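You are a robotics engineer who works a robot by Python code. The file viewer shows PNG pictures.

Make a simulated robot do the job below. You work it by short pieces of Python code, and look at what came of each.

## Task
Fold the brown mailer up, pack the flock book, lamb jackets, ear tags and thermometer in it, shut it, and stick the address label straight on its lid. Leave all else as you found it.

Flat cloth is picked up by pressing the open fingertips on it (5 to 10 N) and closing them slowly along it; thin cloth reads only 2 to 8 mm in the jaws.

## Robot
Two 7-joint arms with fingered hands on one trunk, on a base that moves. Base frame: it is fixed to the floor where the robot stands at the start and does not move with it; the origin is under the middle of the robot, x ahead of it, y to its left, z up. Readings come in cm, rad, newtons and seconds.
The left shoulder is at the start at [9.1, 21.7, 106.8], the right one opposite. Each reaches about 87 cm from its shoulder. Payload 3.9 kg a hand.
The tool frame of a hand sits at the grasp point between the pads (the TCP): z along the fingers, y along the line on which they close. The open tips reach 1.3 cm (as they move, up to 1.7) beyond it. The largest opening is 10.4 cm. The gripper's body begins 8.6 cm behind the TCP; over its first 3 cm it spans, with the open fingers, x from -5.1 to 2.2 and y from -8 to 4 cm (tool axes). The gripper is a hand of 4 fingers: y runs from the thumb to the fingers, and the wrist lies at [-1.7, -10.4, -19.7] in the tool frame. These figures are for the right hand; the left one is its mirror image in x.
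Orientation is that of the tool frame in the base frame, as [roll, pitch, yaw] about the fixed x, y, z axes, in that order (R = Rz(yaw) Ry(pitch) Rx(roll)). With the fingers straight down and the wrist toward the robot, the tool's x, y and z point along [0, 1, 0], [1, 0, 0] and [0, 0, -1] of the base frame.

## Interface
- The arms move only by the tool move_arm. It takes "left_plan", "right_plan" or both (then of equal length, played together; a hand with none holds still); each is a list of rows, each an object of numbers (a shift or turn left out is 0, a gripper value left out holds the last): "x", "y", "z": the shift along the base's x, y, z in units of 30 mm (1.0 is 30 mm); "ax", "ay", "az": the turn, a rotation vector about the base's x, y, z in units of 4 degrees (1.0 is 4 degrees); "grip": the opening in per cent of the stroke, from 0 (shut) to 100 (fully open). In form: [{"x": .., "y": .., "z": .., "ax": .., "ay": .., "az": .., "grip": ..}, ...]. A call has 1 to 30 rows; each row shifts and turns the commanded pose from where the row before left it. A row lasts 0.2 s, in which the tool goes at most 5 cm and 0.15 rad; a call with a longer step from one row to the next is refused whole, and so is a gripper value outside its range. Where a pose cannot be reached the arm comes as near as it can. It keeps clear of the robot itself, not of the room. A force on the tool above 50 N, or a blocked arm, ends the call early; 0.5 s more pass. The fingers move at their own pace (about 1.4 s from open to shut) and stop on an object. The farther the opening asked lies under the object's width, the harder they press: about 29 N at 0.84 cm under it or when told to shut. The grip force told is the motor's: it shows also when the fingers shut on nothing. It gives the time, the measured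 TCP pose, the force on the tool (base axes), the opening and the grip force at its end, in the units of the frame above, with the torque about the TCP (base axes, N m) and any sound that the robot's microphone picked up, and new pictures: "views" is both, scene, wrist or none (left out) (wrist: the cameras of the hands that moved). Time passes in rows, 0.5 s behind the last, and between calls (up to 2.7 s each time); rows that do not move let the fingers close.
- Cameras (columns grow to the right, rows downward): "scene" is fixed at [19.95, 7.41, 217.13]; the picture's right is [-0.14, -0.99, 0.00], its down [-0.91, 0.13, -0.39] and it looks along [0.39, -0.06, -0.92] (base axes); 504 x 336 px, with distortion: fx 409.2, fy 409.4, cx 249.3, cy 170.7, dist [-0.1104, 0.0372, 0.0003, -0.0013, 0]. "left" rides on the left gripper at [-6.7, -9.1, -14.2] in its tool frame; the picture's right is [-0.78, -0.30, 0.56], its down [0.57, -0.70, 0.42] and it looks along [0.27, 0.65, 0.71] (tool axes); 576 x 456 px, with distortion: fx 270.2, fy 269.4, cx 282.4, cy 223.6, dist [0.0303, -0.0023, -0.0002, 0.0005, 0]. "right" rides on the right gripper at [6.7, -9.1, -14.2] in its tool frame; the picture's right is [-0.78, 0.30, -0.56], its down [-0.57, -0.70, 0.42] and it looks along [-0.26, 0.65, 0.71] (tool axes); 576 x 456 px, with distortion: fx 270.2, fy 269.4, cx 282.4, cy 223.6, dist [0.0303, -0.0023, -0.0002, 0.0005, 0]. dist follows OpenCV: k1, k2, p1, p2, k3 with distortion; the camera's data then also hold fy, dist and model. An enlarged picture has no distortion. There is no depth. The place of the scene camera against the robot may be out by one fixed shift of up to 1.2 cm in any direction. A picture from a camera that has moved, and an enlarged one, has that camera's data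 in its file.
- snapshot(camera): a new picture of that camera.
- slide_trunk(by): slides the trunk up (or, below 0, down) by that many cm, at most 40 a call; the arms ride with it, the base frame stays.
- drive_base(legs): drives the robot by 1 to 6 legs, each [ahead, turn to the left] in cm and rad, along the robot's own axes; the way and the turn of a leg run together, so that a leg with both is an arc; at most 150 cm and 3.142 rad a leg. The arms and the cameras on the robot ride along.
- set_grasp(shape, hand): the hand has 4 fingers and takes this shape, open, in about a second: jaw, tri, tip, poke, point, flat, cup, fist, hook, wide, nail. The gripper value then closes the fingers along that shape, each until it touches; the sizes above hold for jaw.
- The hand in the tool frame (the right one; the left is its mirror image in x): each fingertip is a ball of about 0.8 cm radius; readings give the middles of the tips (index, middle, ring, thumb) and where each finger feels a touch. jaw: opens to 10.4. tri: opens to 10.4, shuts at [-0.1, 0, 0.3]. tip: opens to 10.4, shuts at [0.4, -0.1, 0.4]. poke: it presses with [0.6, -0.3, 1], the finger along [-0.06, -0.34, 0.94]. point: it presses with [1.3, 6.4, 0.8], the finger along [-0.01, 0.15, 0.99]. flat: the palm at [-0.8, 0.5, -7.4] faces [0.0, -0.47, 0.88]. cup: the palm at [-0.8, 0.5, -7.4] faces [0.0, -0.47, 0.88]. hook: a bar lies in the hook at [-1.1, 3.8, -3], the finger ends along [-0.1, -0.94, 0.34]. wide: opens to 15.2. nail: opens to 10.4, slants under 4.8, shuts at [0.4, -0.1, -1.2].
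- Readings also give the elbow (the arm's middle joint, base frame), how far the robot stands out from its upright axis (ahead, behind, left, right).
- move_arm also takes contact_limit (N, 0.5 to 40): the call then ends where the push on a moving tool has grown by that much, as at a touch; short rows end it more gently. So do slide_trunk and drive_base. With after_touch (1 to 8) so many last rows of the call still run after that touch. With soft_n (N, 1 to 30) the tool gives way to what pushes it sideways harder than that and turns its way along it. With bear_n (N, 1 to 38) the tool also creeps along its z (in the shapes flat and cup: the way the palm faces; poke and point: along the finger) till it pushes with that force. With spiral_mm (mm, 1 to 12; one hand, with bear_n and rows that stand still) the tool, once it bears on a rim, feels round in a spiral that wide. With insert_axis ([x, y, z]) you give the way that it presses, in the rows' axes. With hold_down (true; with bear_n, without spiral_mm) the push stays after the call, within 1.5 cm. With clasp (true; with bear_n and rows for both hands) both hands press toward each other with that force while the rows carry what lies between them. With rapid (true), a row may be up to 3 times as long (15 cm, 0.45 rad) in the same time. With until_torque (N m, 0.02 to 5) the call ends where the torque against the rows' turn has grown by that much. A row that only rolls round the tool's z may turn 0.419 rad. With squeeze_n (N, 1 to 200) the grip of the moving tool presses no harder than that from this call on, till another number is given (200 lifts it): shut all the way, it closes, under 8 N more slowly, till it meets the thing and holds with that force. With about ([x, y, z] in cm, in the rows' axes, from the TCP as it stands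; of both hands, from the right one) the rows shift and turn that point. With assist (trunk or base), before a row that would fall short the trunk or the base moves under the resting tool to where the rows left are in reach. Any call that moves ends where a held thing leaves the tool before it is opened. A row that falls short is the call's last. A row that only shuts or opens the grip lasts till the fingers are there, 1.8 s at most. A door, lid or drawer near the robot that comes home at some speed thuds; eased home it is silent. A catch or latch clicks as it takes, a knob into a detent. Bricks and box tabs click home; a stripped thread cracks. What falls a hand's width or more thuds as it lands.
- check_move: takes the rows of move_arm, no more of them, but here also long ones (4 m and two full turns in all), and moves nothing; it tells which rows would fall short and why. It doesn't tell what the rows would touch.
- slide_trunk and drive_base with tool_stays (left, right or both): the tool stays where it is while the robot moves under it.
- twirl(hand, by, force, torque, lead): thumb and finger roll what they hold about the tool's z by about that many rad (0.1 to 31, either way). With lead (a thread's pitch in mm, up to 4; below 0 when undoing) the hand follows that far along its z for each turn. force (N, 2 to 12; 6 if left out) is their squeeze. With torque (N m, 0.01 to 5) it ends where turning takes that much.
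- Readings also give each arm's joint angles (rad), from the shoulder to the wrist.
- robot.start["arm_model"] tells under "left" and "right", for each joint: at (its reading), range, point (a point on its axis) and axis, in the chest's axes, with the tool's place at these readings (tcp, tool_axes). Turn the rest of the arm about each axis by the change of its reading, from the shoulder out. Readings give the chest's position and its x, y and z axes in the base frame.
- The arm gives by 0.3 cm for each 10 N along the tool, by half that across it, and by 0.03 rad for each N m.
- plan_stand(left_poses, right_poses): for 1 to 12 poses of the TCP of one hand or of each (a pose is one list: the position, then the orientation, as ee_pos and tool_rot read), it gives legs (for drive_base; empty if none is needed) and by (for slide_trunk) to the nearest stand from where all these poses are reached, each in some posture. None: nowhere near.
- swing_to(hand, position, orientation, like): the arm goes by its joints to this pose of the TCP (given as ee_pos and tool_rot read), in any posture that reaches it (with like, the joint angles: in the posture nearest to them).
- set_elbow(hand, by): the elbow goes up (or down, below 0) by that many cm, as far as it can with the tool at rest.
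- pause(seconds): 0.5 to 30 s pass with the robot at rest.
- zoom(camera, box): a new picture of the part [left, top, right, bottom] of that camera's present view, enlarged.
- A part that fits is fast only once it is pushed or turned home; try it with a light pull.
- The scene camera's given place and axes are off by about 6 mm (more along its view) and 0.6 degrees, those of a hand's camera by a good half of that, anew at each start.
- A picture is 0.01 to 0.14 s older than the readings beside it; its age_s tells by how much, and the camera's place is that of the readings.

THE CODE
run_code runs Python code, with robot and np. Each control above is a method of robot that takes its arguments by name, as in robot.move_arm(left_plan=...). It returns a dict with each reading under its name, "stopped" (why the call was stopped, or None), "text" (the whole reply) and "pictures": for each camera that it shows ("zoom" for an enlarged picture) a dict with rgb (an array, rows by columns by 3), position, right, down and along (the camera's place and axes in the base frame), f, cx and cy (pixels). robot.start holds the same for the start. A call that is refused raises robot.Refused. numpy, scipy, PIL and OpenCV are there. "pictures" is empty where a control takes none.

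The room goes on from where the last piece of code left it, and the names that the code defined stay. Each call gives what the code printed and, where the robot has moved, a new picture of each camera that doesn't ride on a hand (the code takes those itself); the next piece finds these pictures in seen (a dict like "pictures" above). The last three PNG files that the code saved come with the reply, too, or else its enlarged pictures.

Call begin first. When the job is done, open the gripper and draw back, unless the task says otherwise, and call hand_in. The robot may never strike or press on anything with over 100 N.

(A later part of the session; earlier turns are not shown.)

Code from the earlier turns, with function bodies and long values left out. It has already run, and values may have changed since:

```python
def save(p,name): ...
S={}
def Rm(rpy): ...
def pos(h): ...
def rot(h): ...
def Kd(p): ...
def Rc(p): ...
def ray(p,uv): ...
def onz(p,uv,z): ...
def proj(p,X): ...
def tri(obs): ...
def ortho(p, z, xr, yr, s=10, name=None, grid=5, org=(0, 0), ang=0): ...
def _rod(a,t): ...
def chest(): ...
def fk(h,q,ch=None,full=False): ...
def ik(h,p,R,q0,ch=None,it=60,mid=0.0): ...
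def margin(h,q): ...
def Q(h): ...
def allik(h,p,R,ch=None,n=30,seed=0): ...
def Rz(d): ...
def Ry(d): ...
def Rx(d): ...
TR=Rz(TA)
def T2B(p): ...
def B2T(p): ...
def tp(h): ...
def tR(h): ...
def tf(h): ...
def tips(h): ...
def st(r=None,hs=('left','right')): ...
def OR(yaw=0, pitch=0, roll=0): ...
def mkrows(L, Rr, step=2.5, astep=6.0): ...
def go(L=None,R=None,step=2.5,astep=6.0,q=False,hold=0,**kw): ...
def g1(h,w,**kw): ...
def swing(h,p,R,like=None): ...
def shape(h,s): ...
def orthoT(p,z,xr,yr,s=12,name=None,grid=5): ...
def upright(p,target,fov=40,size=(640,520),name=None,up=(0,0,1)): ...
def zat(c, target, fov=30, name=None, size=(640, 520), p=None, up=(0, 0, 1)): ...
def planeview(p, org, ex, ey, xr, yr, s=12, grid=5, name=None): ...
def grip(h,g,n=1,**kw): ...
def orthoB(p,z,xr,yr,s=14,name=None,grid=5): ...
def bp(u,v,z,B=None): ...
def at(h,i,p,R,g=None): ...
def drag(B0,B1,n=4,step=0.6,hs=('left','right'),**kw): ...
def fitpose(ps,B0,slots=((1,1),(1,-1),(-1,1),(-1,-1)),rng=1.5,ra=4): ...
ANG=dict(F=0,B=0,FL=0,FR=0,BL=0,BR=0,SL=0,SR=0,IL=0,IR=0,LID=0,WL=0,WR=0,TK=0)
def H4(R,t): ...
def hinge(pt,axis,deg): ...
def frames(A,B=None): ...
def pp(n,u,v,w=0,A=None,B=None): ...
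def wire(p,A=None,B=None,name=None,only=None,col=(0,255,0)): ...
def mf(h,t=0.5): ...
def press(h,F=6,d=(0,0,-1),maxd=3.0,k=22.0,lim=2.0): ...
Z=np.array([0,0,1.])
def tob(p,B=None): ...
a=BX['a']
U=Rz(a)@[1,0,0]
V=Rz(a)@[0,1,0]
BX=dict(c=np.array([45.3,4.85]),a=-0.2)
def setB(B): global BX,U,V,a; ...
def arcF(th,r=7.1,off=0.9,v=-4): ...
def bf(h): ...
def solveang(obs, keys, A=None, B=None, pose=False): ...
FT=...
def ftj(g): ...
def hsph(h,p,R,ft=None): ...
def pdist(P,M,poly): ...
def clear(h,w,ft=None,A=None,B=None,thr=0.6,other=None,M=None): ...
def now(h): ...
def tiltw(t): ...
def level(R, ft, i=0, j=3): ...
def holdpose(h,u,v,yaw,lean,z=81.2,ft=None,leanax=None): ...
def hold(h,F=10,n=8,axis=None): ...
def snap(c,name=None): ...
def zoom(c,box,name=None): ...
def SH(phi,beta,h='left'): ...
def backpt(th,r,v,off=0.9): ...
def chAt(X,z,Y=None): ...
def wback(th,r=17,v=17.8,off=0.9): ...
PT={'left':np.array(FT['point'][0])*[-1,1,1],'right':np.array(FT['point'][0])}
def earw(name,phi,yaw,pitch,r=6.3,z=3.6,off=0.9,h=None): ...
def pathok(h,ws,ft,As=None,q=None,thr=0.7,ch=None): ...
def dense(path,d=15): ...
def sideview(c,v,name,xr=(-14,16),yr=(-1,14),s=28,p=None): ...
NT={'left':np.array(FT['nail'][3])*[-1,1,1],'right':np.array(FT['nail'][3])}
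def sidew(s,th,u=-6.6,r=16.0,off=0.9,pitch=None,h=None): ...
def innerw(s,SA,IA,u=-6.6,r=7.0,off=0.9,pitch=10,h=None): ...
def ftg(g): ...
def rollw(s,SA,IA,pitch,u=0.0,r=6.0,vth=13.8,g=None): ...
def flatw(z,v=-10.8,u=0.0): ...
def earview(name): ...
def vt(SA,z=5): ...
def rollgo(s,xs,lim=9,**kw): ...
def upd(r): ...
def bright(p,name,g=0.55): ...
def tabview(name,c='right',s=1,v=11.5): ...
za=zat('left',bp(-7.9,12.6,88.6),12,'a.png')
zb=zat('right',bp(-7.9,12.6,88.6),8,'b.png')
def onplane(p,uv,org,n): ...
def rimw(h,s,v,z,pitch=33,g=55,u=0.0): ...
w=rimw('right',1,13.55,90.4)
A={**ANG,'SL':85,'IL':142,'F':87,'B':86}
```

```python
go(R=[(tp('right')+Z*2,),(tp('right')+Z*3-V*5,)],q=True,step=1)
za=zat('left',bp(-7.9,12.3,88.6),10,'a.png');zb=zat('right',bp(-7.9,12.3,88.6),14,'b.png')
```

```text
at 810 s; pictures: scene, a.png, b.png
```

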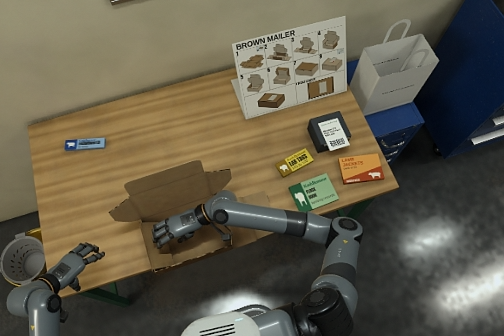

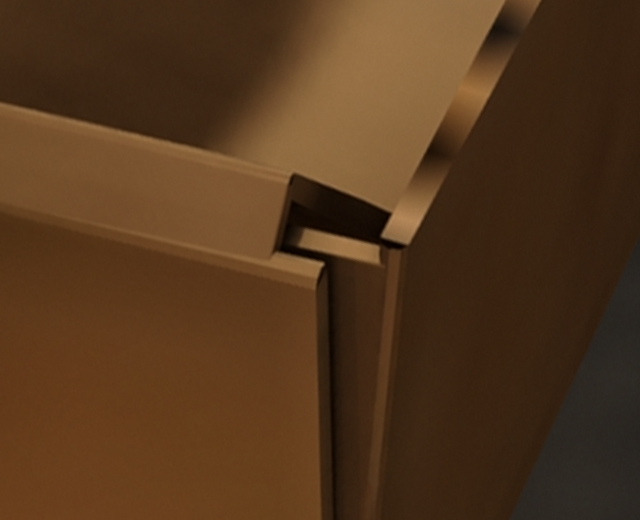

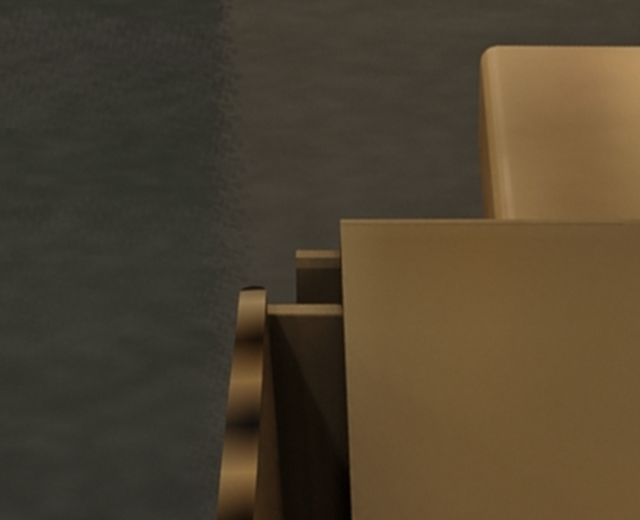

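```python
X,res=tri([(za,(293,175)),(zb,(341,220))]);X=B2T(X);print(tob(X),res)
X2=B2T(onz(za,(0,103),X[2]));print(tob(X2))
pl=snap('left');B=fitpose([pl],BX,slots=((-1,-1),(1,-1)))
d=(X2-X);print(np.degrees(np.arctan2(d[1],d[0])))
sc=zoom('scene',[100,160,280,300]);wire(sc,B=B,name='c.png',only=['floor','SR','IR','F'])
```

```text
[-7.63 12.01 89.14] [0.06883521666012173, 0.06883521666012268]
[-5.02 11.96 89.14]
fit [38.97  3.91  2.35] score 0.30
0.2722268565470718
at 813 s; pictures: c.png
```

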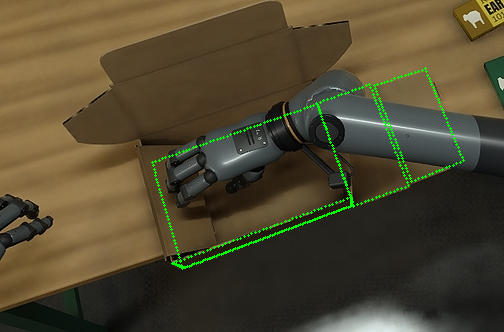

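```python
setB(dict(c=np.array([38.85,4.05]),a=2.2));vr_=tob(X)[1];print(tob(X))
go(R=[rimw('right',1,vr_+0.05,92)[:2],rimw('right',1,vr_+0.05,90.2)[:2]],q=True,step=1,hold=2)
for z in(89.8,89.5,89.2,88.9):
    go(R=rimw('right',1,vr_+0.05,z)[:2],q=True,step=0.15,hold=3);print(z,tob(tips('right'))[:3,1:].ravel(),bf('right'),[int(t is not None) for t in S.get('right_touch',[])])
    if bf('right')[2]>14:break
zat('left',bp(-5,12.6,88.6),24,'a.png');snap('right','r.png')
```

```text
[-7.59 12.92 89.14]
89.8 [12.91 89.92 13.04 89.85 12.74 90.01] [-0.2  0.2  0.2] []
89.5 [12.97 89.5  13.08 89.43 12.86 89.58] [0.3 0.1 0.8] []
89.2 [13.01 89.26 13.12 89.2  12.9  89.37] [0.2 0.6 1.9] [0, 1, 1, 0]
88.9 [12.96 88.88 13.04 88.75 12.74 88.93] [-0.   0.9  1.8] [0, 1, 1, 0]
at 826 s; pictures: scene, a.png, r.png
```

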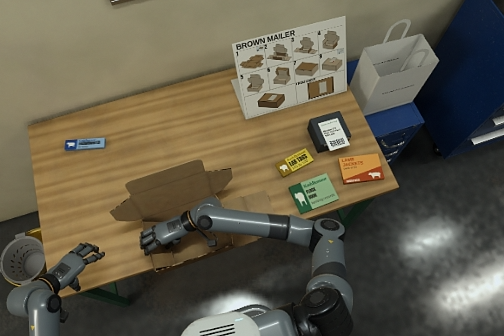

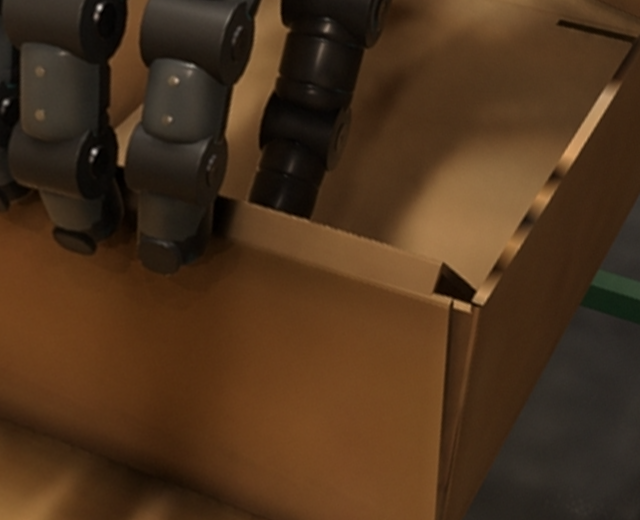

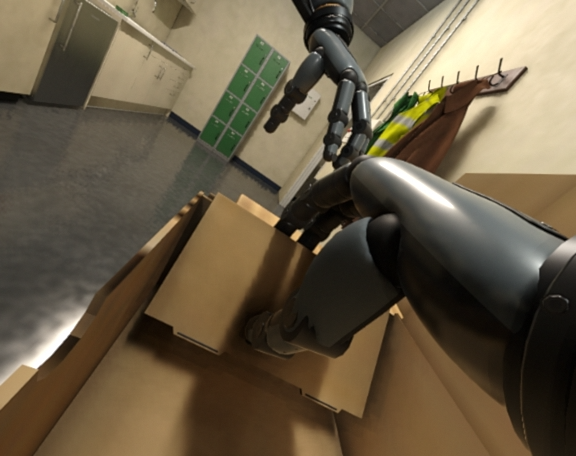

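```python
go(R=[(tp('right')+Z*3,),(tp('right')+Z*6-V*10,),(bp(1,-12,95),OR(a+88,15),100)],q=True,step=1.5)
shape('left','nail');grip('left',44)
go(L=(bp(0,20,97),OR(a-85,15)),q=True)
pl=snap('left');pr=snap('right','r.png');B=fitpose([pl],dict(c=BX['c']+[0,-0.5],a=BX['a']),slots=((-1,-1),(1,-1)))
setB(dict(c=B['c']+[-0.15,0.2],a=B['a']));wire(pr,name='r.png',only=['floor','F','SR','IR'])
zat('left',bp(-5,12.6,88.6),24,'a.png')
```

```text
fit [39.05  3.56  2.2 ] score 0.31
at 837 s; pictures: scene, r.png, a.png
```

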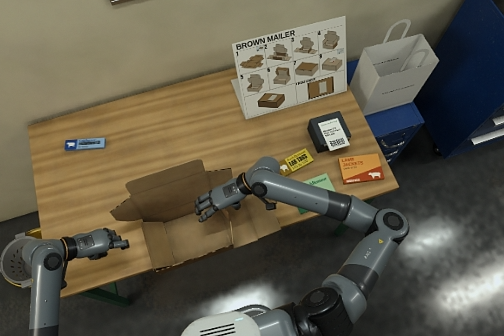

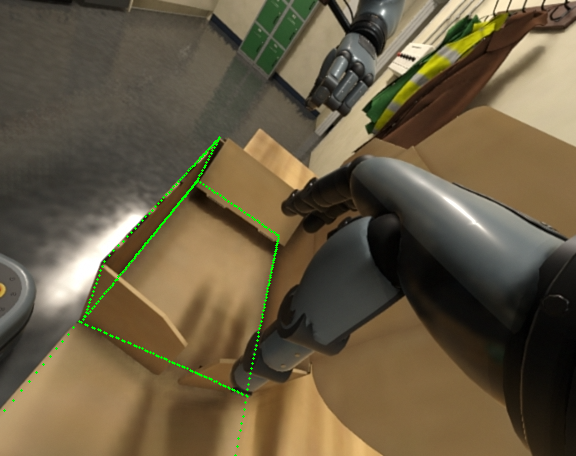

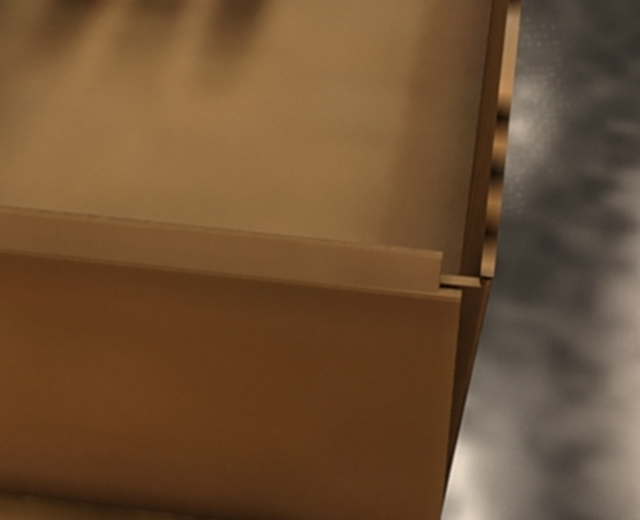

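```python
def thw(h,s,v,z,u=0.0,pitch=25):
    R=OR(a-90*s,pitch);return (bp(u,s*v,z)-R@NT[h],R,None)
go(L=[thw('left',1,11.8,94),thw('left',1,11.8,90.4)],q=True,step=1.2,hold=2)
for z in(89.9,89.6,89.3,89.0):
    go(L=thw('left',1,11.8,z),q=True,step=0.15,hold=3);print(z,tob(tips('left')[3]),bf('left'),S.get('left_touch'))
    if bf('left')[2]>14:break
zat('left',bp(-4,12.6,88.6),36,'a.png');zat('right',bp(-1,12,85),36,'b.png')
```

```text
89.9 [-0.2  11.82 90.04] [-0.3  0.4  1.5] [None, None, None, [-0.06, -4.09, -0.7]]
89.6 [-0.15 11.82 89.96] [-2.6  0.1 11.2] [None, None, None, [0.01, -4.03, -0.64]]
89.3 [-0.06 11.68 89.83] [-3.8 -1.7 22.2] [None, None, None, [0.1, -3.88, -0.68]]
at 846 s; pictures: scene, a.png, b.png
```

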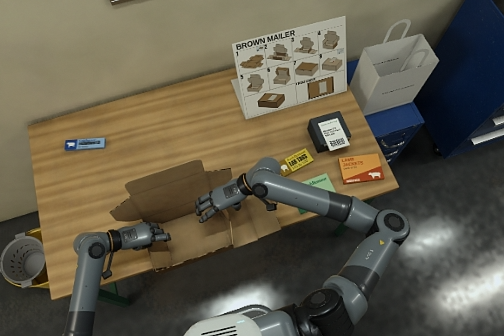

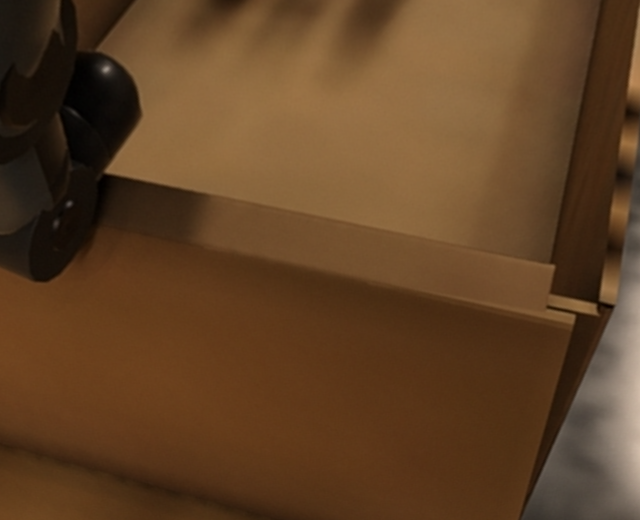

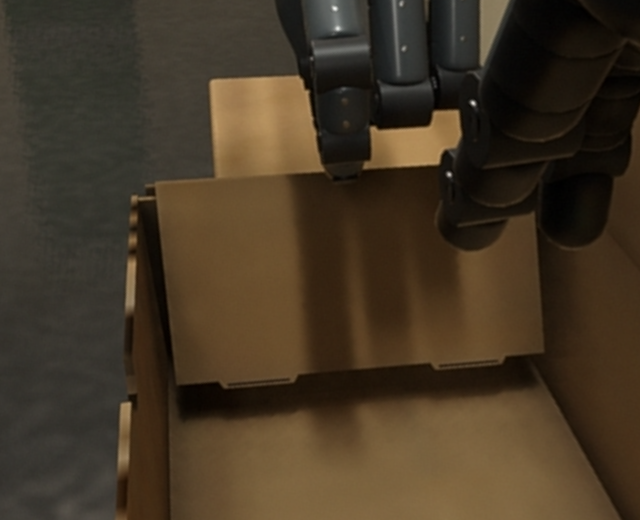

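```python
for i in range(5):
    f=bf('left');dz=0.16 if f[2]<30 else 0.0
    go(L=(tp('left')-V*0.18-Z*dz,),q=True,step=0.1,hold=3);print(tob(tips('left')[3]),bf('left'),S.get('left_touch'))
    if bf('left')[2]>36 or bf('left')[1]>5:break
zat('left',bp(-4,12.6,88.6),36,'a.png');zat('right',bp(-1,12,85),36,'b.png')
```

```text
[ 0.07 11.7  89.74] [-3.7 -2.  25.1] [None, None, None, [0.03, -4.08, -0.7]]
[ 0.12 11.56 89.66] [-3.  -1.9 26.2] [None, None, None, [0.09, -4.08, -0.77]]
[ 0.23 11.42 89.59] [-3.7  0.6 29.3] [None, None, None, [-0.02, -4.17, -0.72]]
[-0.07 11.48 89.55] [-4.   0.9 32.7] [None, None, None, [0.08, -4.18, -0.6]]
[ 0.05 11.19 89.59] [-4.5  1.7 33. ] [None, None, None, [0.05, -4.14, -0.77]]
at 852 s; pictures: scene, a.png, b.png
```

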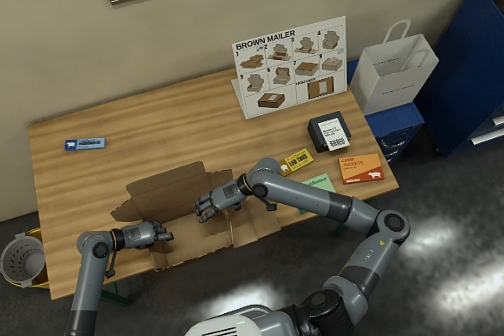

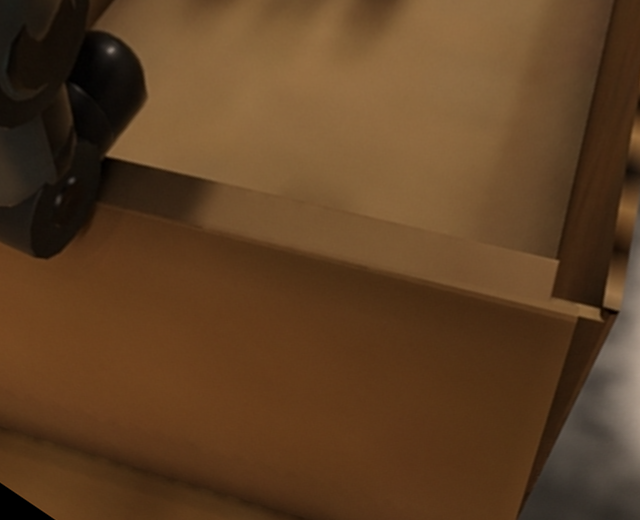

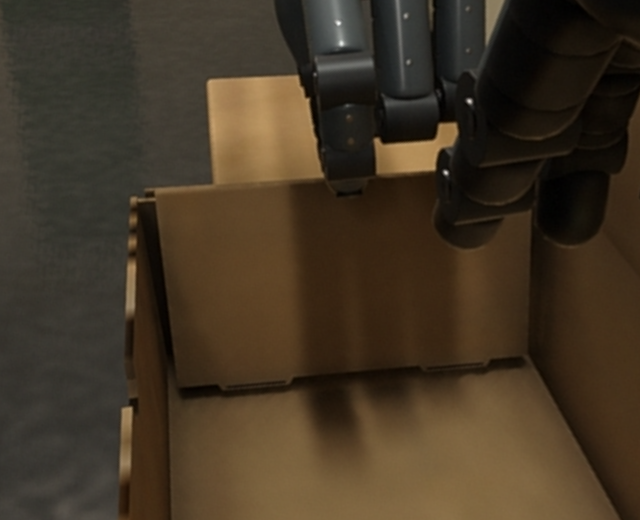

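```python
tabview('a.png',v=10.5)
A={**ANG,'SL':90,'IL':180,'F':87,'B':86,'BR':65,'LID':-5}
oth=now('left');best=[]
for sh in('point','poke'):
  t0=np.array(FT[sh][0])
  for yaw in(20,35,50,65,80,95,110):
    for pitch in(10,20,30,40):
      for roll in(-15,0,15):
        for u in(-4.5,-2,0,3):
            R=OR(a+yaw,pitch,roll);w=(bp(u,11.15,82.0)-R@t0,R)
            c=clear('right',w,sh,A,thr=2.0,other=oth)
            c={k:v for k,v in c.items() if not(k[1]=='f0' and k[0] in('IL','SL','FL','BL','floor','table')) and k[0] not in('SL','FL','BL','table')}
            best.append((min(c.values()),sh,yaw,pitch,roll,u,min(c,key=c.get)))
best.sort(key=lambda x:-x[0])
for b in best[:12]:print(b)
```

```text
(1.1, 'point', 80, 10, 15, -4.5, ('hand', 'palm', 'f0'))
(1.0, 'point', 65, 20, 0, 0, ('F', 'wrist'))
(0.9, 'point', 50, 10, 15, 3, ('hand', 'palm', 'f0'))
(0.9, 'point', 80, 20, 0, -4.5, ('F', 'thp'))
(0.9, 'point', 95, 20, 0, -2, ('F', 'cam'))
(0.8, 'point', 65, 10, 15, -2, ('hand', 'palm', 'f0'))
(0.8, 'point', 80, 20, 0, -2, ('F', 'stalk'))
(0.8, 'point', 80, 20, 15, -2, ('F', 'cam'))
(0.7, 'point', 50, 10, 15, 0, ('hand', 'palm', 'f0'))
(0.7, 'point', 65, 10, 15, 0, ('hand', 'palm', 'f0'))
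(0.7, 'point', 65, 20, 15, 3, ('B', 'palm'))
(0.7, 'point', 80, 20, 15, -4.5, ('F', 'cam'))
at 852 s; pictures: a.png
```

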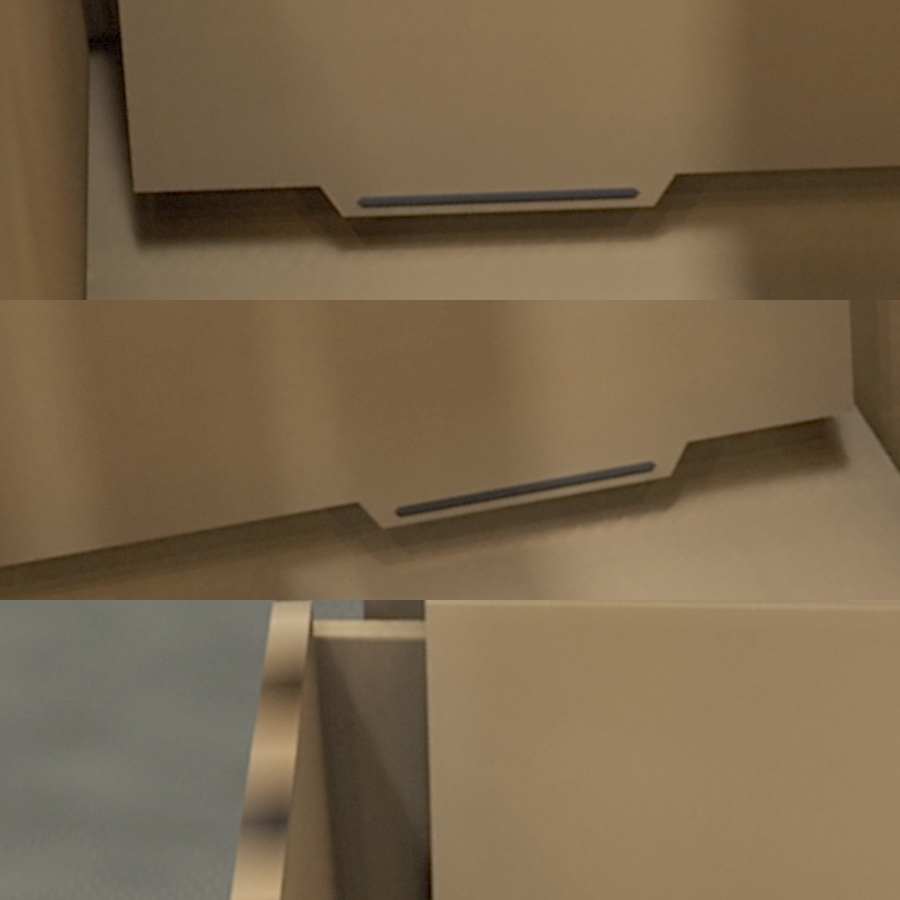

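```python
hold('left',32,5,(0,0,-1))
go(R=(bp(0,-12,99),OR(a+72,20)),q=True)
shape('right','point');upd(robot.pause(seconds=1.0));print(S['right_fingertips'],bf('left'))
RPt=OR(a+72,20)
def pw(v,z,u=-1.0): return (bp(u,v,z)-RPt@PT['right'],RPt,None)
A={**ANG,'SL':90,'IL':160,'F':87,'B':86,'BR':65,'LID':-5}
ws=[pw(1,95,-1),pw(2,88),pw(3,84),pw(5,82.5),pw(8,82.5),pw(11.1,82.3)]
pathok('right',ws,'point',[A]*6,thr=1.2)
```

```text
| left_mean force: [-3.98, 0.35, 32.37]
  | left_touch: [-, -, -, [0.15, -4.3, -0.75]]
  | right_mean force: [0.09, -0.12, 0.11]
L p [38.73 11.37 89.8 ] rpy [  0. -24. -88.] F [-4.1  0.6 30.1] open 4.69 gF 0.0 qm 0.51(j4)
[[1.3, 6.3, 0.0], [-1.13, -0.64, -5.55], [-3.06, -1.0, -6.23], [1.76, 3.0, -2.72]] [-4.5  0.8 31. ]
0 {('hand', 'f0', 'f0p'): 1.5} e 0.0 m 0.25 j4
1 {('hand', 'f0', 'f0'): 3.3} e 0.0 m 0.39 j4
2 {('hand', 'f0p', 'f0'): 4.3} e 0.0 m 0.50 j4
3 {('FR', 'wrist'): -0.2, ('hand', 'f0p', 'f0'): 4.3} e 0.0 m 0.56 j4
4 {('IL', 'f0'): 0.9, ('FR', 'wrist'): 0.9, ('hand', 'f0p', 'f0'): 2.9} e 0.0 m 0.59 j4
5 {('F', 'stalk'): 1.2, ('FL', 'f0'): 0.3, ('BL', 'f0'): 1.1, ('SL', 'f0'): 0.7, ('IL', 'f0p'): 1.0, ('IL', 'f0'): -0.9, ('hand', 'palm', 'f0'): 1.3} e 0.0 m 0.64 j4
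at 858 s; pictures: scene
```

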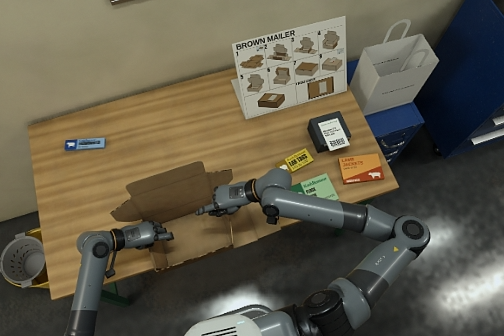

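```python
go(R=[pw(-1,95),pw(2,88),pw(5,84.5),pw(7.8,83.0)],q=True,step=1.2,hold=2);print(tob(tips('right')[0]),bf('right'),S.get('right_touch'))
for v in(9.2,10.0,10.6,11.0):
    r=go(R=pw(v,82.6),q=True,step=0.25,hold=3);print(v,tob(tips('right')[0]),bf('right'),bf('left'),tob(tips('left')[3]),S.get('right_touch'))
    if bf('right')[1]<-6 or r['stopped']:break
tabview('a.png',v=11.8);snap('right','r.png');zat('left',bp(-4,12.6,88.6),36,'b.png')
```

```text
[-0.98  7.72 82.83] [ 0.2  0.5 -0.2] None
9.2 [-0.97  9.07 82.54] [-0.1 -0.4  0.2] [-3.1  0.8 30.5] [ 0.09 11.16 89.59] [[1.79, 6.84, 0.55], None, None, None]
10.0 [-0.9   9.56 82.58] [ 0.6 -2.1 -0.1] [-3.8  1.4 30.6] [ 0.17 11.21 89.5 ] [[1.67, 6.66, 0.83], None, None, None]
10.6 [-0.85  9.73 82.35] [  0.1 -12.3   4.2] [-3.7  2.9 30.8] [ 0.09 11.15 89.44] [[1.63, 6.46, 0.81], None, None, None]
at 867 s; pictures: scene, a.png, r.png, b.png
```

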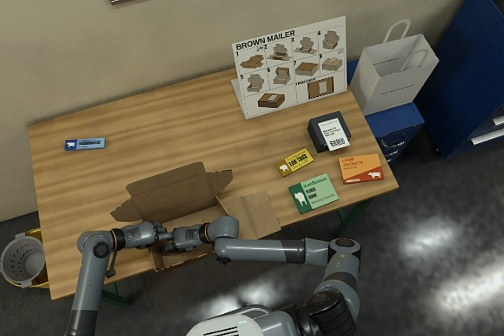

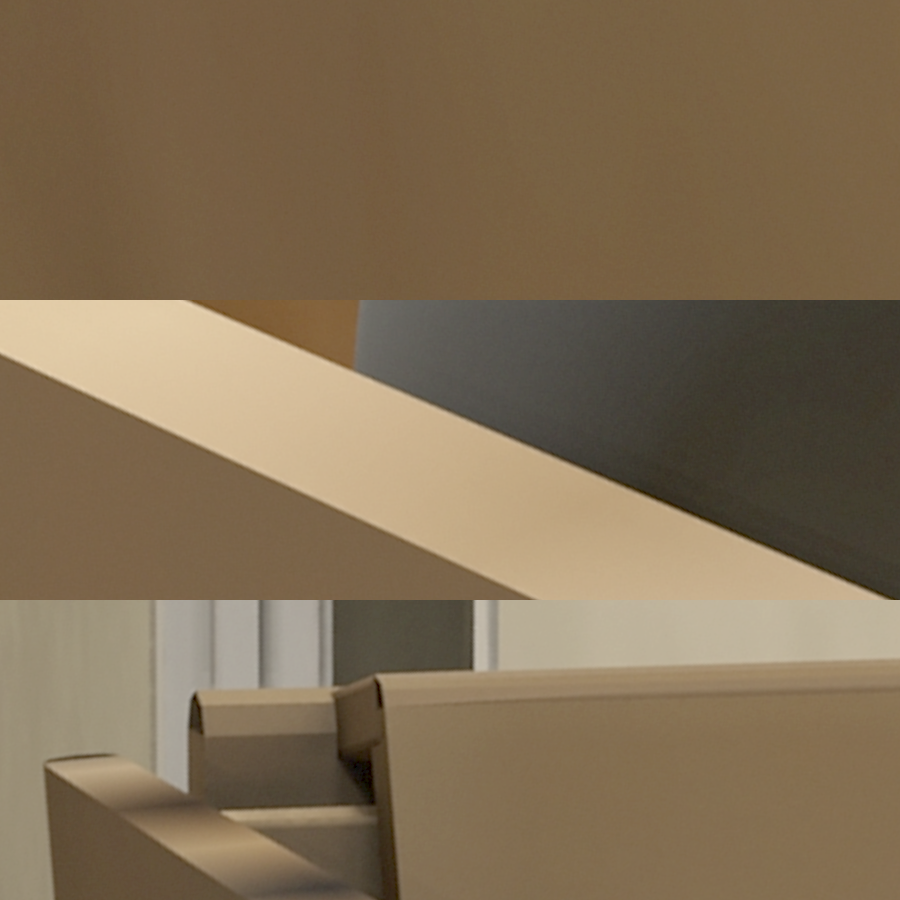

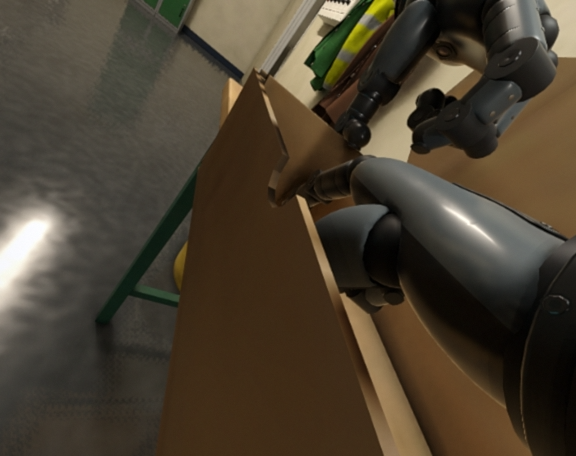

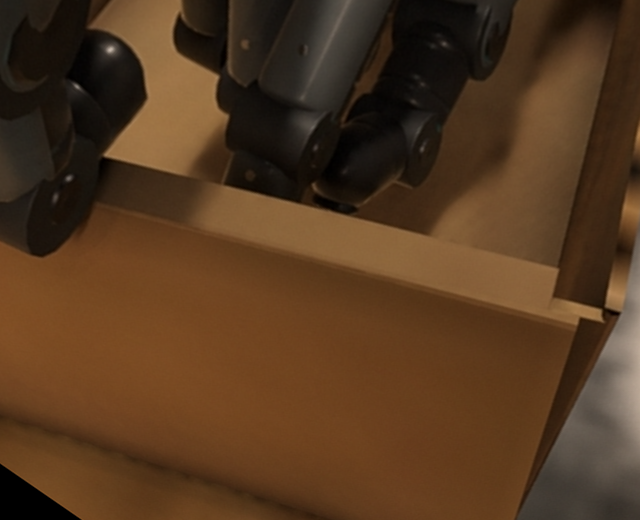

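```python
go(R=pw(9.9,82.6),q=True,step=0.25,hold=2);print(bf('right'))
for i in range(4):
    go(L=(tp('left')+Z*0.2,),q=True,step=0.1,hold=3);print(tob(tips('left')[3]),bf('left'),bf('right'),tob(tips('right')[0]))
    if bf('left')[2]<13:break
hold('left',10,5,(0,0,-1))
for v in(10.3,10.7,11.0,11.25):
    r=go(R=pw(v,82.6),q=True,step=0.2,hold=3);print(v,tob(tips('right')[0]),bf('right'),bf('left'),tob(tips('left')[3]))
    if bf('right')[1]<-5 or r['stopped']:break
zat('left',bp(-4,12.6,88.6),36,'b.png')
```

```text
[  2.7 -13.1   2. ]
[ 0.17 11.34 89.46] [-4.1  3.1 28.8] [  2.4 -13.3   2.2] [-0.97  9.77 82.39]
[ 0.08 11.45 89.58] [-3.3  3.5 25.2] [  1.5 -12.4   1.9] [-0.92  9.86 82.3 ]
[ 0.04 11.43 89.61] [-3.1  3.4 21.2] [  1.3 -10.6   1.4] [-1.07 10.01 82.39]
[ 0.09 11.4  89.64] [-3.4  3.7 17.4] [ 1.6 -9.7  1.8] [-1.19  9.93 82.41]
  | left_mean force: [-2.74, 3.01, 11.96]
  | left_touch: [-, -, -, [0.14, -4.8, -0.69]]
  | right_mean force: [2.7, -7.57, 2.18]
  | right_touch: [[1.72, 6.98, 0.52], -, -, -]
L p [38.7  11.41 90.08] rpy [ -0. -25. -87.] F [-1.   1.9  7.4] open 4.72 gF 0.0 qm 0.52(j4)
10.3 [-1.04 10.38 82.49] [ 1.  -6.2  0.5] [-1.7  3.7 11.2] [ 0.24 11.59 89.68]
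at 876 s; pictures: scene, b.png
```

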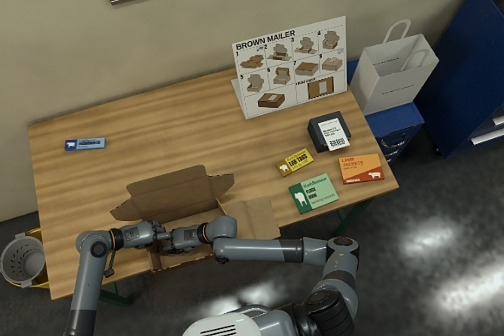

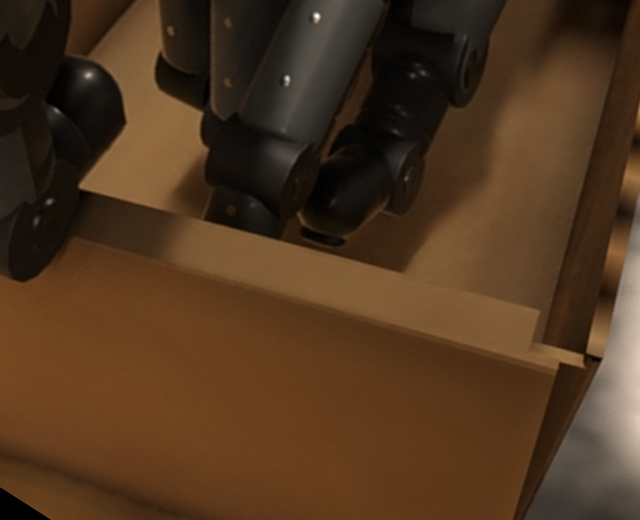

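```python
go(R=[pw(9.0,82.8),pw(6,84)],q=True,step=0.6)
go(L=[(tp('left')+Z*1.0,),(bp(-1,16,98),OR(a-90,10))],q=True,step=1)
go(R=[pw(3,88),pw(-1,95),(bp(2,-12,96),OR(a+88,15))],q=True,step=1.5)
shape('right','jaw');shape('left','jaw')
go(L=(bp(0,21,97),OR(a-85,15)),q=True)
pl=snap('left');pr=snap('right','r.png');B=fitpose([pl],BX,slots=((-1,-1),(1,-1)))
setB(dict(c=B['c']+[-0.15,0.2],a=B['a']));wire(pr,name='r.png',only=['floor','F','SR','IR'])
zat('left',bp(-5,12.6,88.6),24,'a.png')
```

```text
fit [38.4   3.84 -1.17] score 0.31
at 891 s; pictures: scene, r.png, a.png
```

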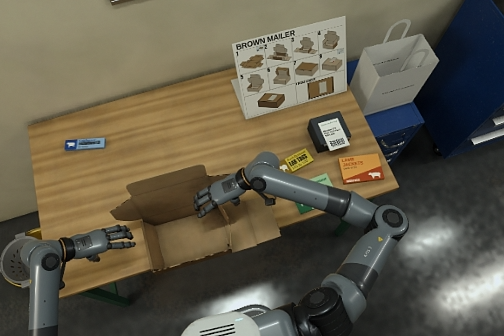

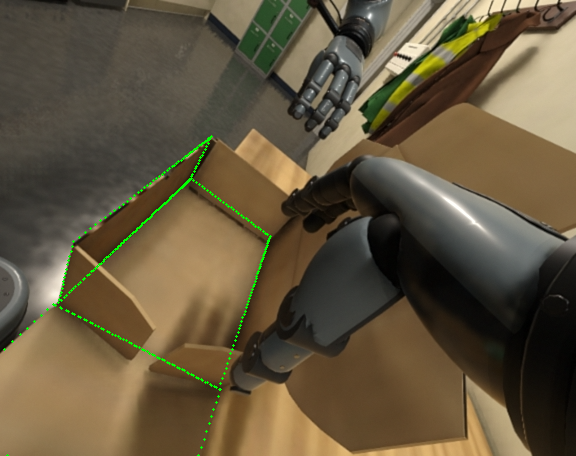

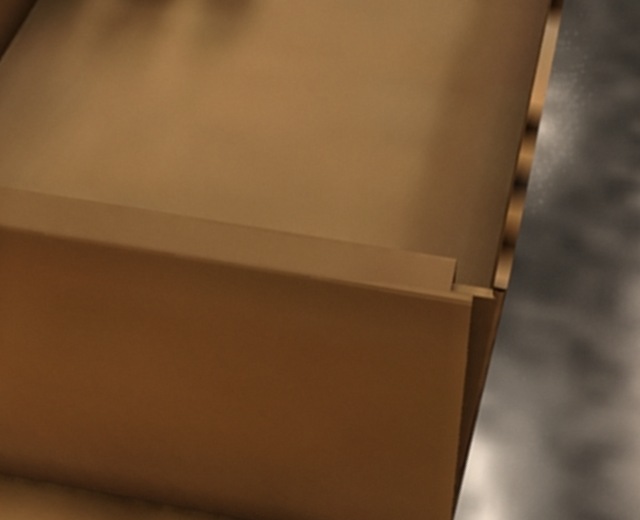

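```python
go(L=[(bp(-1.1,11.3,94),OR(a-90),55),(bp(-1.1,11.3,82.7),OR(a-90),55)],q=True,step=1.2,hold=2);print(tob(tips('left')),S.get('left_touch'))
go(R=(bp(3,-6,92),OR(a+88,15)),q=True)
for v,g in((11.4,42),(11.8,32),(12.1,23),(12.4,15)):
    go(L=(bp(-1.1,v,82.7),None,g),q=True,step=0.2,hold=2,squeeze_n=20);print(v,g,tob(tips('left'))[[1,3],1],bf('left'),S['left_gripper_force'])
grip('left',0,squeeze_n=20);print(mf('left'),S['left_opening'],tob(tips('left')))
tabview('a.png',v=12.0)
```

```text
[[-2.14  7.64 82.15]
 [-0.04  7.68 82.26]
 [ 2.17  7.52 82.68]
 [-1.13 15.07 82.29]] None
11.4 42 [ 8.3  14.29] [ 0.2  0.2 -0. ] 0.1
11.8 32 [ 9.51 14.47] [-0.2  0.2  0.1] 0.1
12.1 23 [10.41 13.04] [-0.1  0.1  0. ] 5.3
STOPPED: stopped in row 2 (left hand): the held thing left the tool; the commanded pose is now the measured one
  | left_touch: [[-0.8, 0.68, 0.17], [1.11, 0.7, 0.22], -, [0.05, -0.28, 0.1]]
  | stopped in row 2 (left hand): the held thing left the tool; the commanded pose is now the measured one
L p [37.45 16.12 82.61] rpy [  0.  -0. -91.] F [-0.9  1.  -0.5] open 1.52 gF 11.3 qm 0.50(j4)
12.4 15 [10.7  13.17] [-1.   1.  -0.5] 11.3
[-0.46 -0.58  0.52] 0.84 [[-1.91 10.87 82.24]
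 [ 0.04 10.84 82.29]
 [ 2.06 10.85 82.66]
 [-1.09 12.86 82.62]]
at 910 s; pictures: scene, a.png
```

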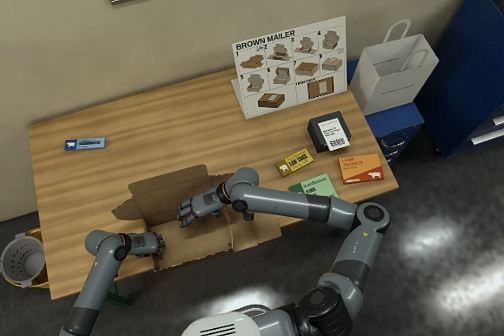

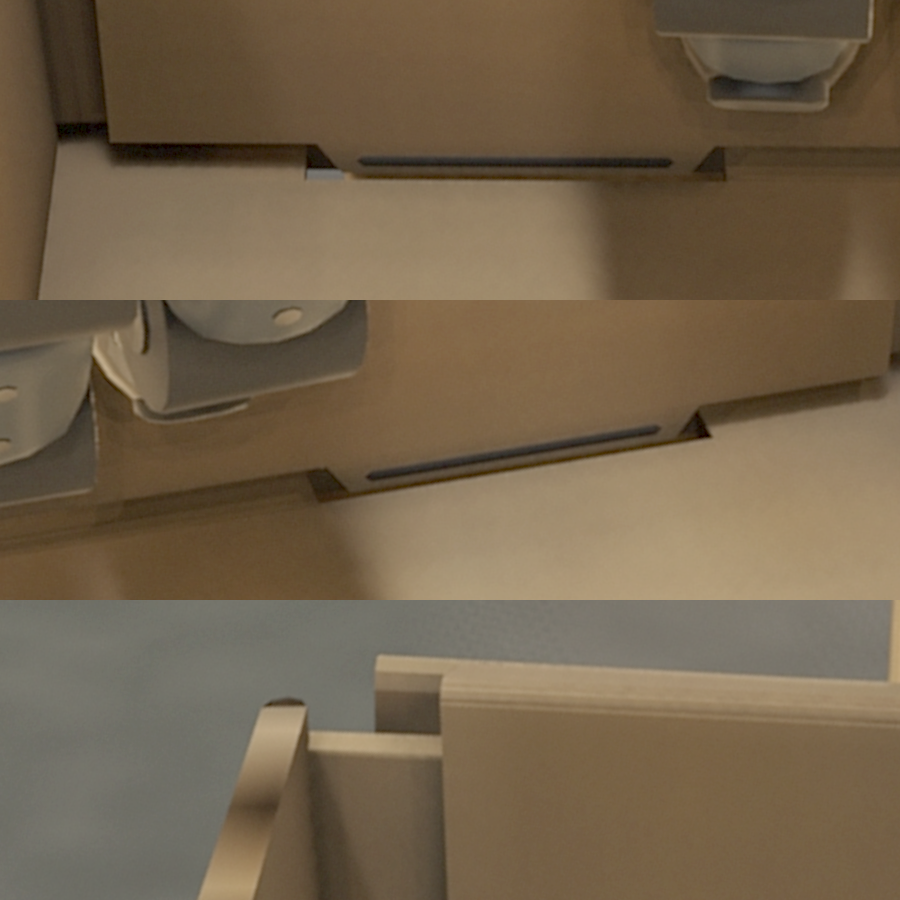

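```python
r=grip('left',25);print(r['text']);print(mf('left'),S.get('left_touch'))
r=grip('left',50);print(mf('left'),S.get('left_touch'))
tabview('a.png',v=12.0)
```

```text
time: 913.9
left_ee_pos: [50.92, 33.42, 82.62]
left_tool_rot: [3.139, -0.002, 0.151]
left_contact_force: [0.6, -0.3, 0.6]
left_mean force: [-0.03, -0.33, 0.36]
left_wrist_torque: [0.0, 0.01, 0.0]
left_opening: 2.67
left_gripper_force: 0.0
left_shape: jaw
left_fingertips: [[-0.93, 2.18, 0.42], [1.11, 1.94, 0.26], [3.03, 2.05, -0.04], [0.03, -2.12, 0.24]]
left_joint angles: [0.182, 0.852, -0.471, 2.016, 1.358, -1.279, -0.948]
left_elbow: [17.29, 54.55, 103.42]
right_ee_pos: [57.65, 16.17, 91.82]
right_tool_rot: [2.881, 0.0, -3.017]
right_contact_force: [-0.1, 0.1, -0.8]
right_mean force: [0.14, 0.1, -0.03]
right_wrist_torque: [0.0, -0.01, 0.01]
right_opening: 9.46
right_gripper_force: 0.0
right_shape: jaw
right_fingertips: [[1.22, 5.91, 0.28], [-1.08, 6.06, 0.41], [-3.5, 6.0, -0.03], [-0.05, -5.93, 0.01]]
right_joint angles: [0.756, 1.03, -0.977, 2.049, 1.689, -0.749, -0.663]
right_elbow: [43.2, -28.42, 113.26]
left joints allow a turn about the tool's z of: [2.793, -2.618]
trunk travel left (down, up): [-68.0, 26.0]
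robot x, y, heading: [10.39, 9.63, 0.175]
stands out: [53.5, 23.5, 51.0, 50.4]
chest position: [10.33, 9.8, 122.71]
chest axes: [[0.9848, 0.1737, -0.0002], [-0.1737, 0.9848, 0.0], [0.0001, 0.0, 1.0]]
[-0.02  0.   -0.49] None
[-0.15 -0.06  0.28] None
at 921 s; pictures: scene, a.png
```

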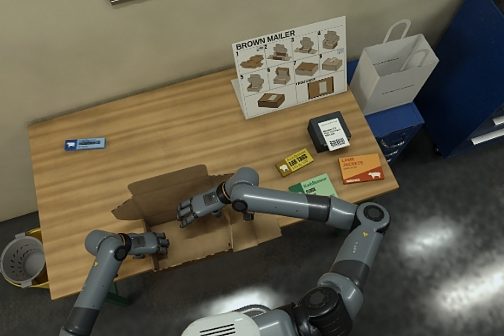

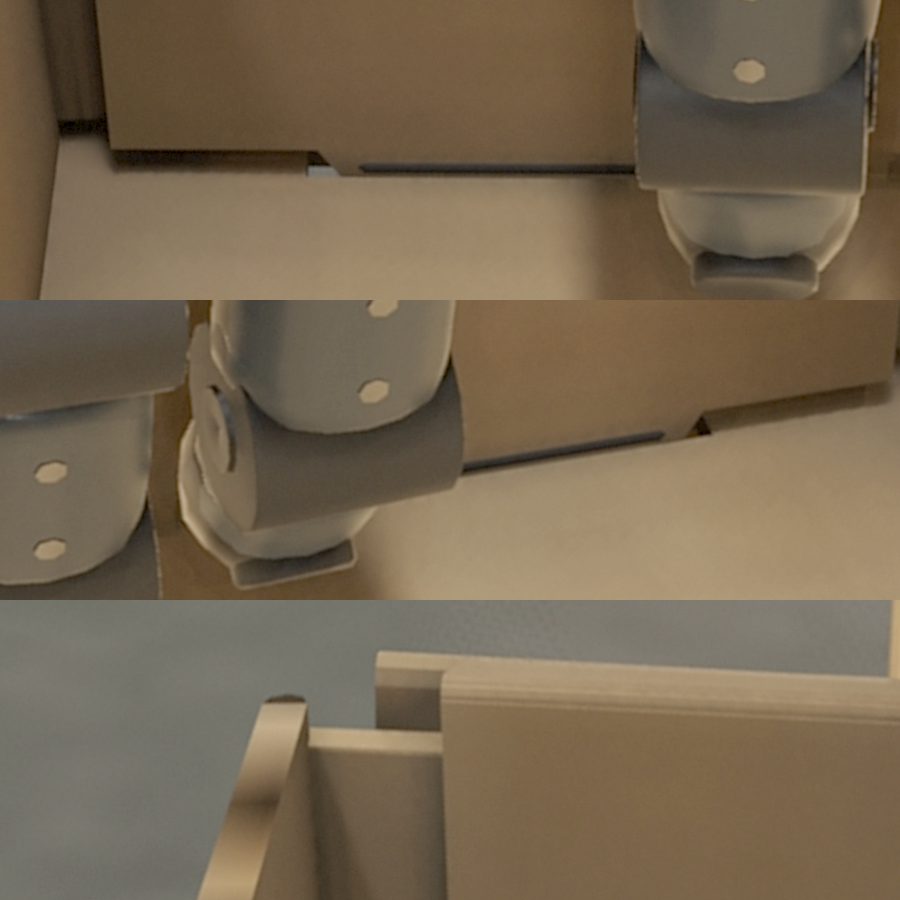

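```python
go(R=(bp(2,-12,95),OR(a+88,15)),q=True)
go(L=[(tp('left')+Z*10,),(bp(0,19,97),OR(a-85,15))],q=True,step=1.5)
shape('left','nail');grip('left',44,squeeze_n=200)
pl=snap('left');B=fitpose([pl],dict(c=BX['c']+[0,-0.5],a=BX['a']),slots=((-1,-1),(1,-1)))
setB(dict(c=B['c']+[-0.15,0.2],a=B['a']))
go(L=[thw('left',1,11.2,94),thw('left',1,11.2,90.1)],q=True,step=1.2,hold=2)
for i in range(10):
    go(L=(tp('left')-Z*0.2,),q=True,step=0.1,hold=3);print(tob(tips('left')[3]),bf('left'),S.get('left_touch'))
    if bf('left')[2]>30:break
tabview('a.png',v=12.0)
```

```text
fit [38.55  3.04 -1.18] score 0.31
[ 0.12 11.33 89.8 ] [-0.2  0.1  2.3] [None, None, None, [0.04, -4.77, -0.94]]
[ 0.13 11.28 89.65] [-0.3 -0.2  6. ] [None, None, None, [0.1, -4.74, -0.87]]
  !! heard: click, click
[ 0.12 11.27 89.62] [-0.4 -0.4  8.3] [None, None, None, [0.08, -4.69, -0.85]]
[-0.12 11.19 89.52] [-0.1  0.1 13. ] [None, None, None, [0.06, -4.6, -0.94]]
[-0.08 11.28 89.57] [-1.  -1.3 15. ] [None, None, None, [0.04, -4.74, -0.93]]
[-0.1  11.27 89.56] [-1.4 -1.8 18.8] [None, None, None, [0.13, -4.67, -0.93]]
[ 0.16 11.21 89.45] [-0.9 -1.6 22.6] [None, None, None, [0.09, -4.78, -0.84]]
[ 0.1  11.33 89.32] [-1.7 -2.5 25.9] [None, None, None, [0.14, -4.84, -0.93]]
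[ 0.07 11.47 89.19] [-2.3 -2.6 30.6] [None, None, None, [0.25, -5.11, -0.98]]
at 952 s; pictures: scene, a.png
```

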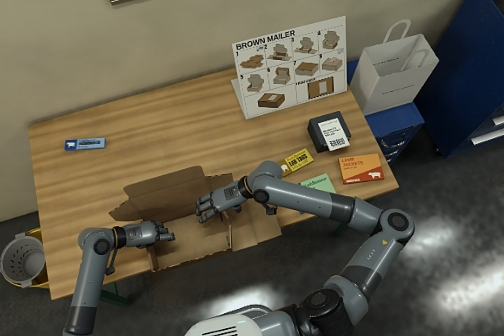

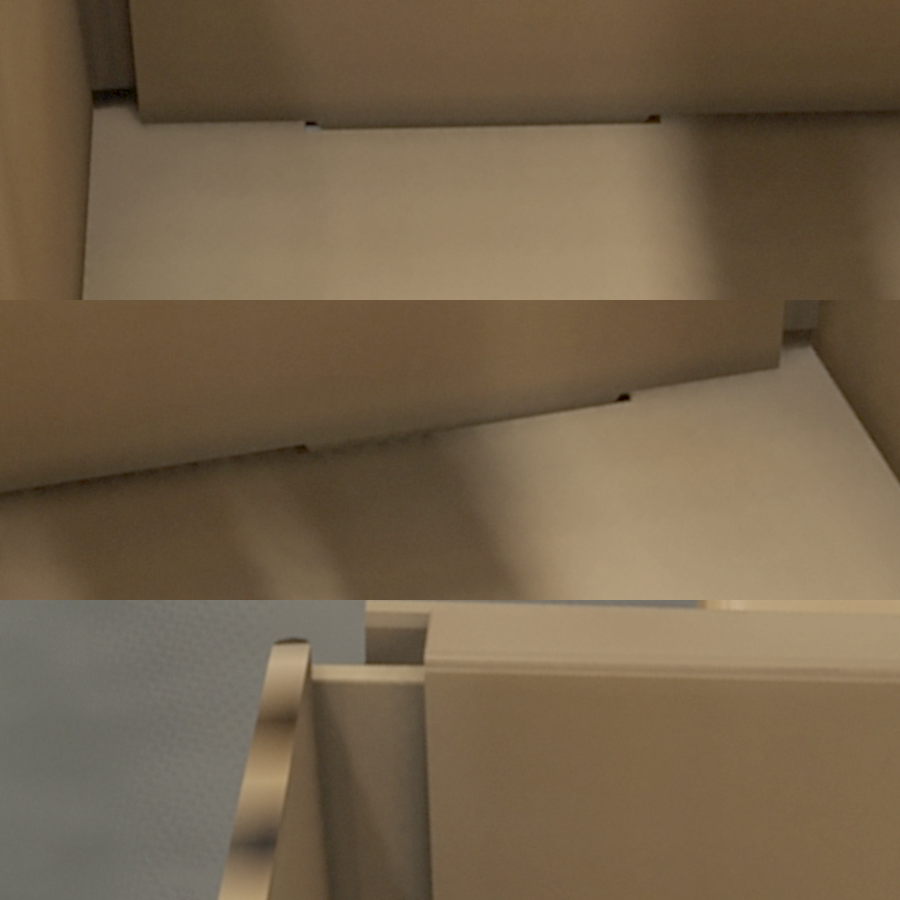

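```python
ANG.update(SL=90,IL=180,F=87,B=87,FL=90,BL=90)
go(L=[(tp('left')+Z*1.5,),(bp(0,17,98),OR(a-88,12))],R=[(None,),(bp(0,-27,97),OR(a+88,10))],q=True,step=1.5)
shape('left','jaw')
pl=snap('left','l.png');pr=snap('right','r.png');B=fitpose([pl],BX,slots=((-1,-1),(1,-1)))
setB(dict(c=B['c']+[-0.15,0.2],a=B['a']))
sc=zoom('scene',[110,160,290,300],'a.png')
```

```text
fit [38.51  4.03 -2.35] score 0.33
at 961 s; pictures: scene, l.png, r.png, a.png
```

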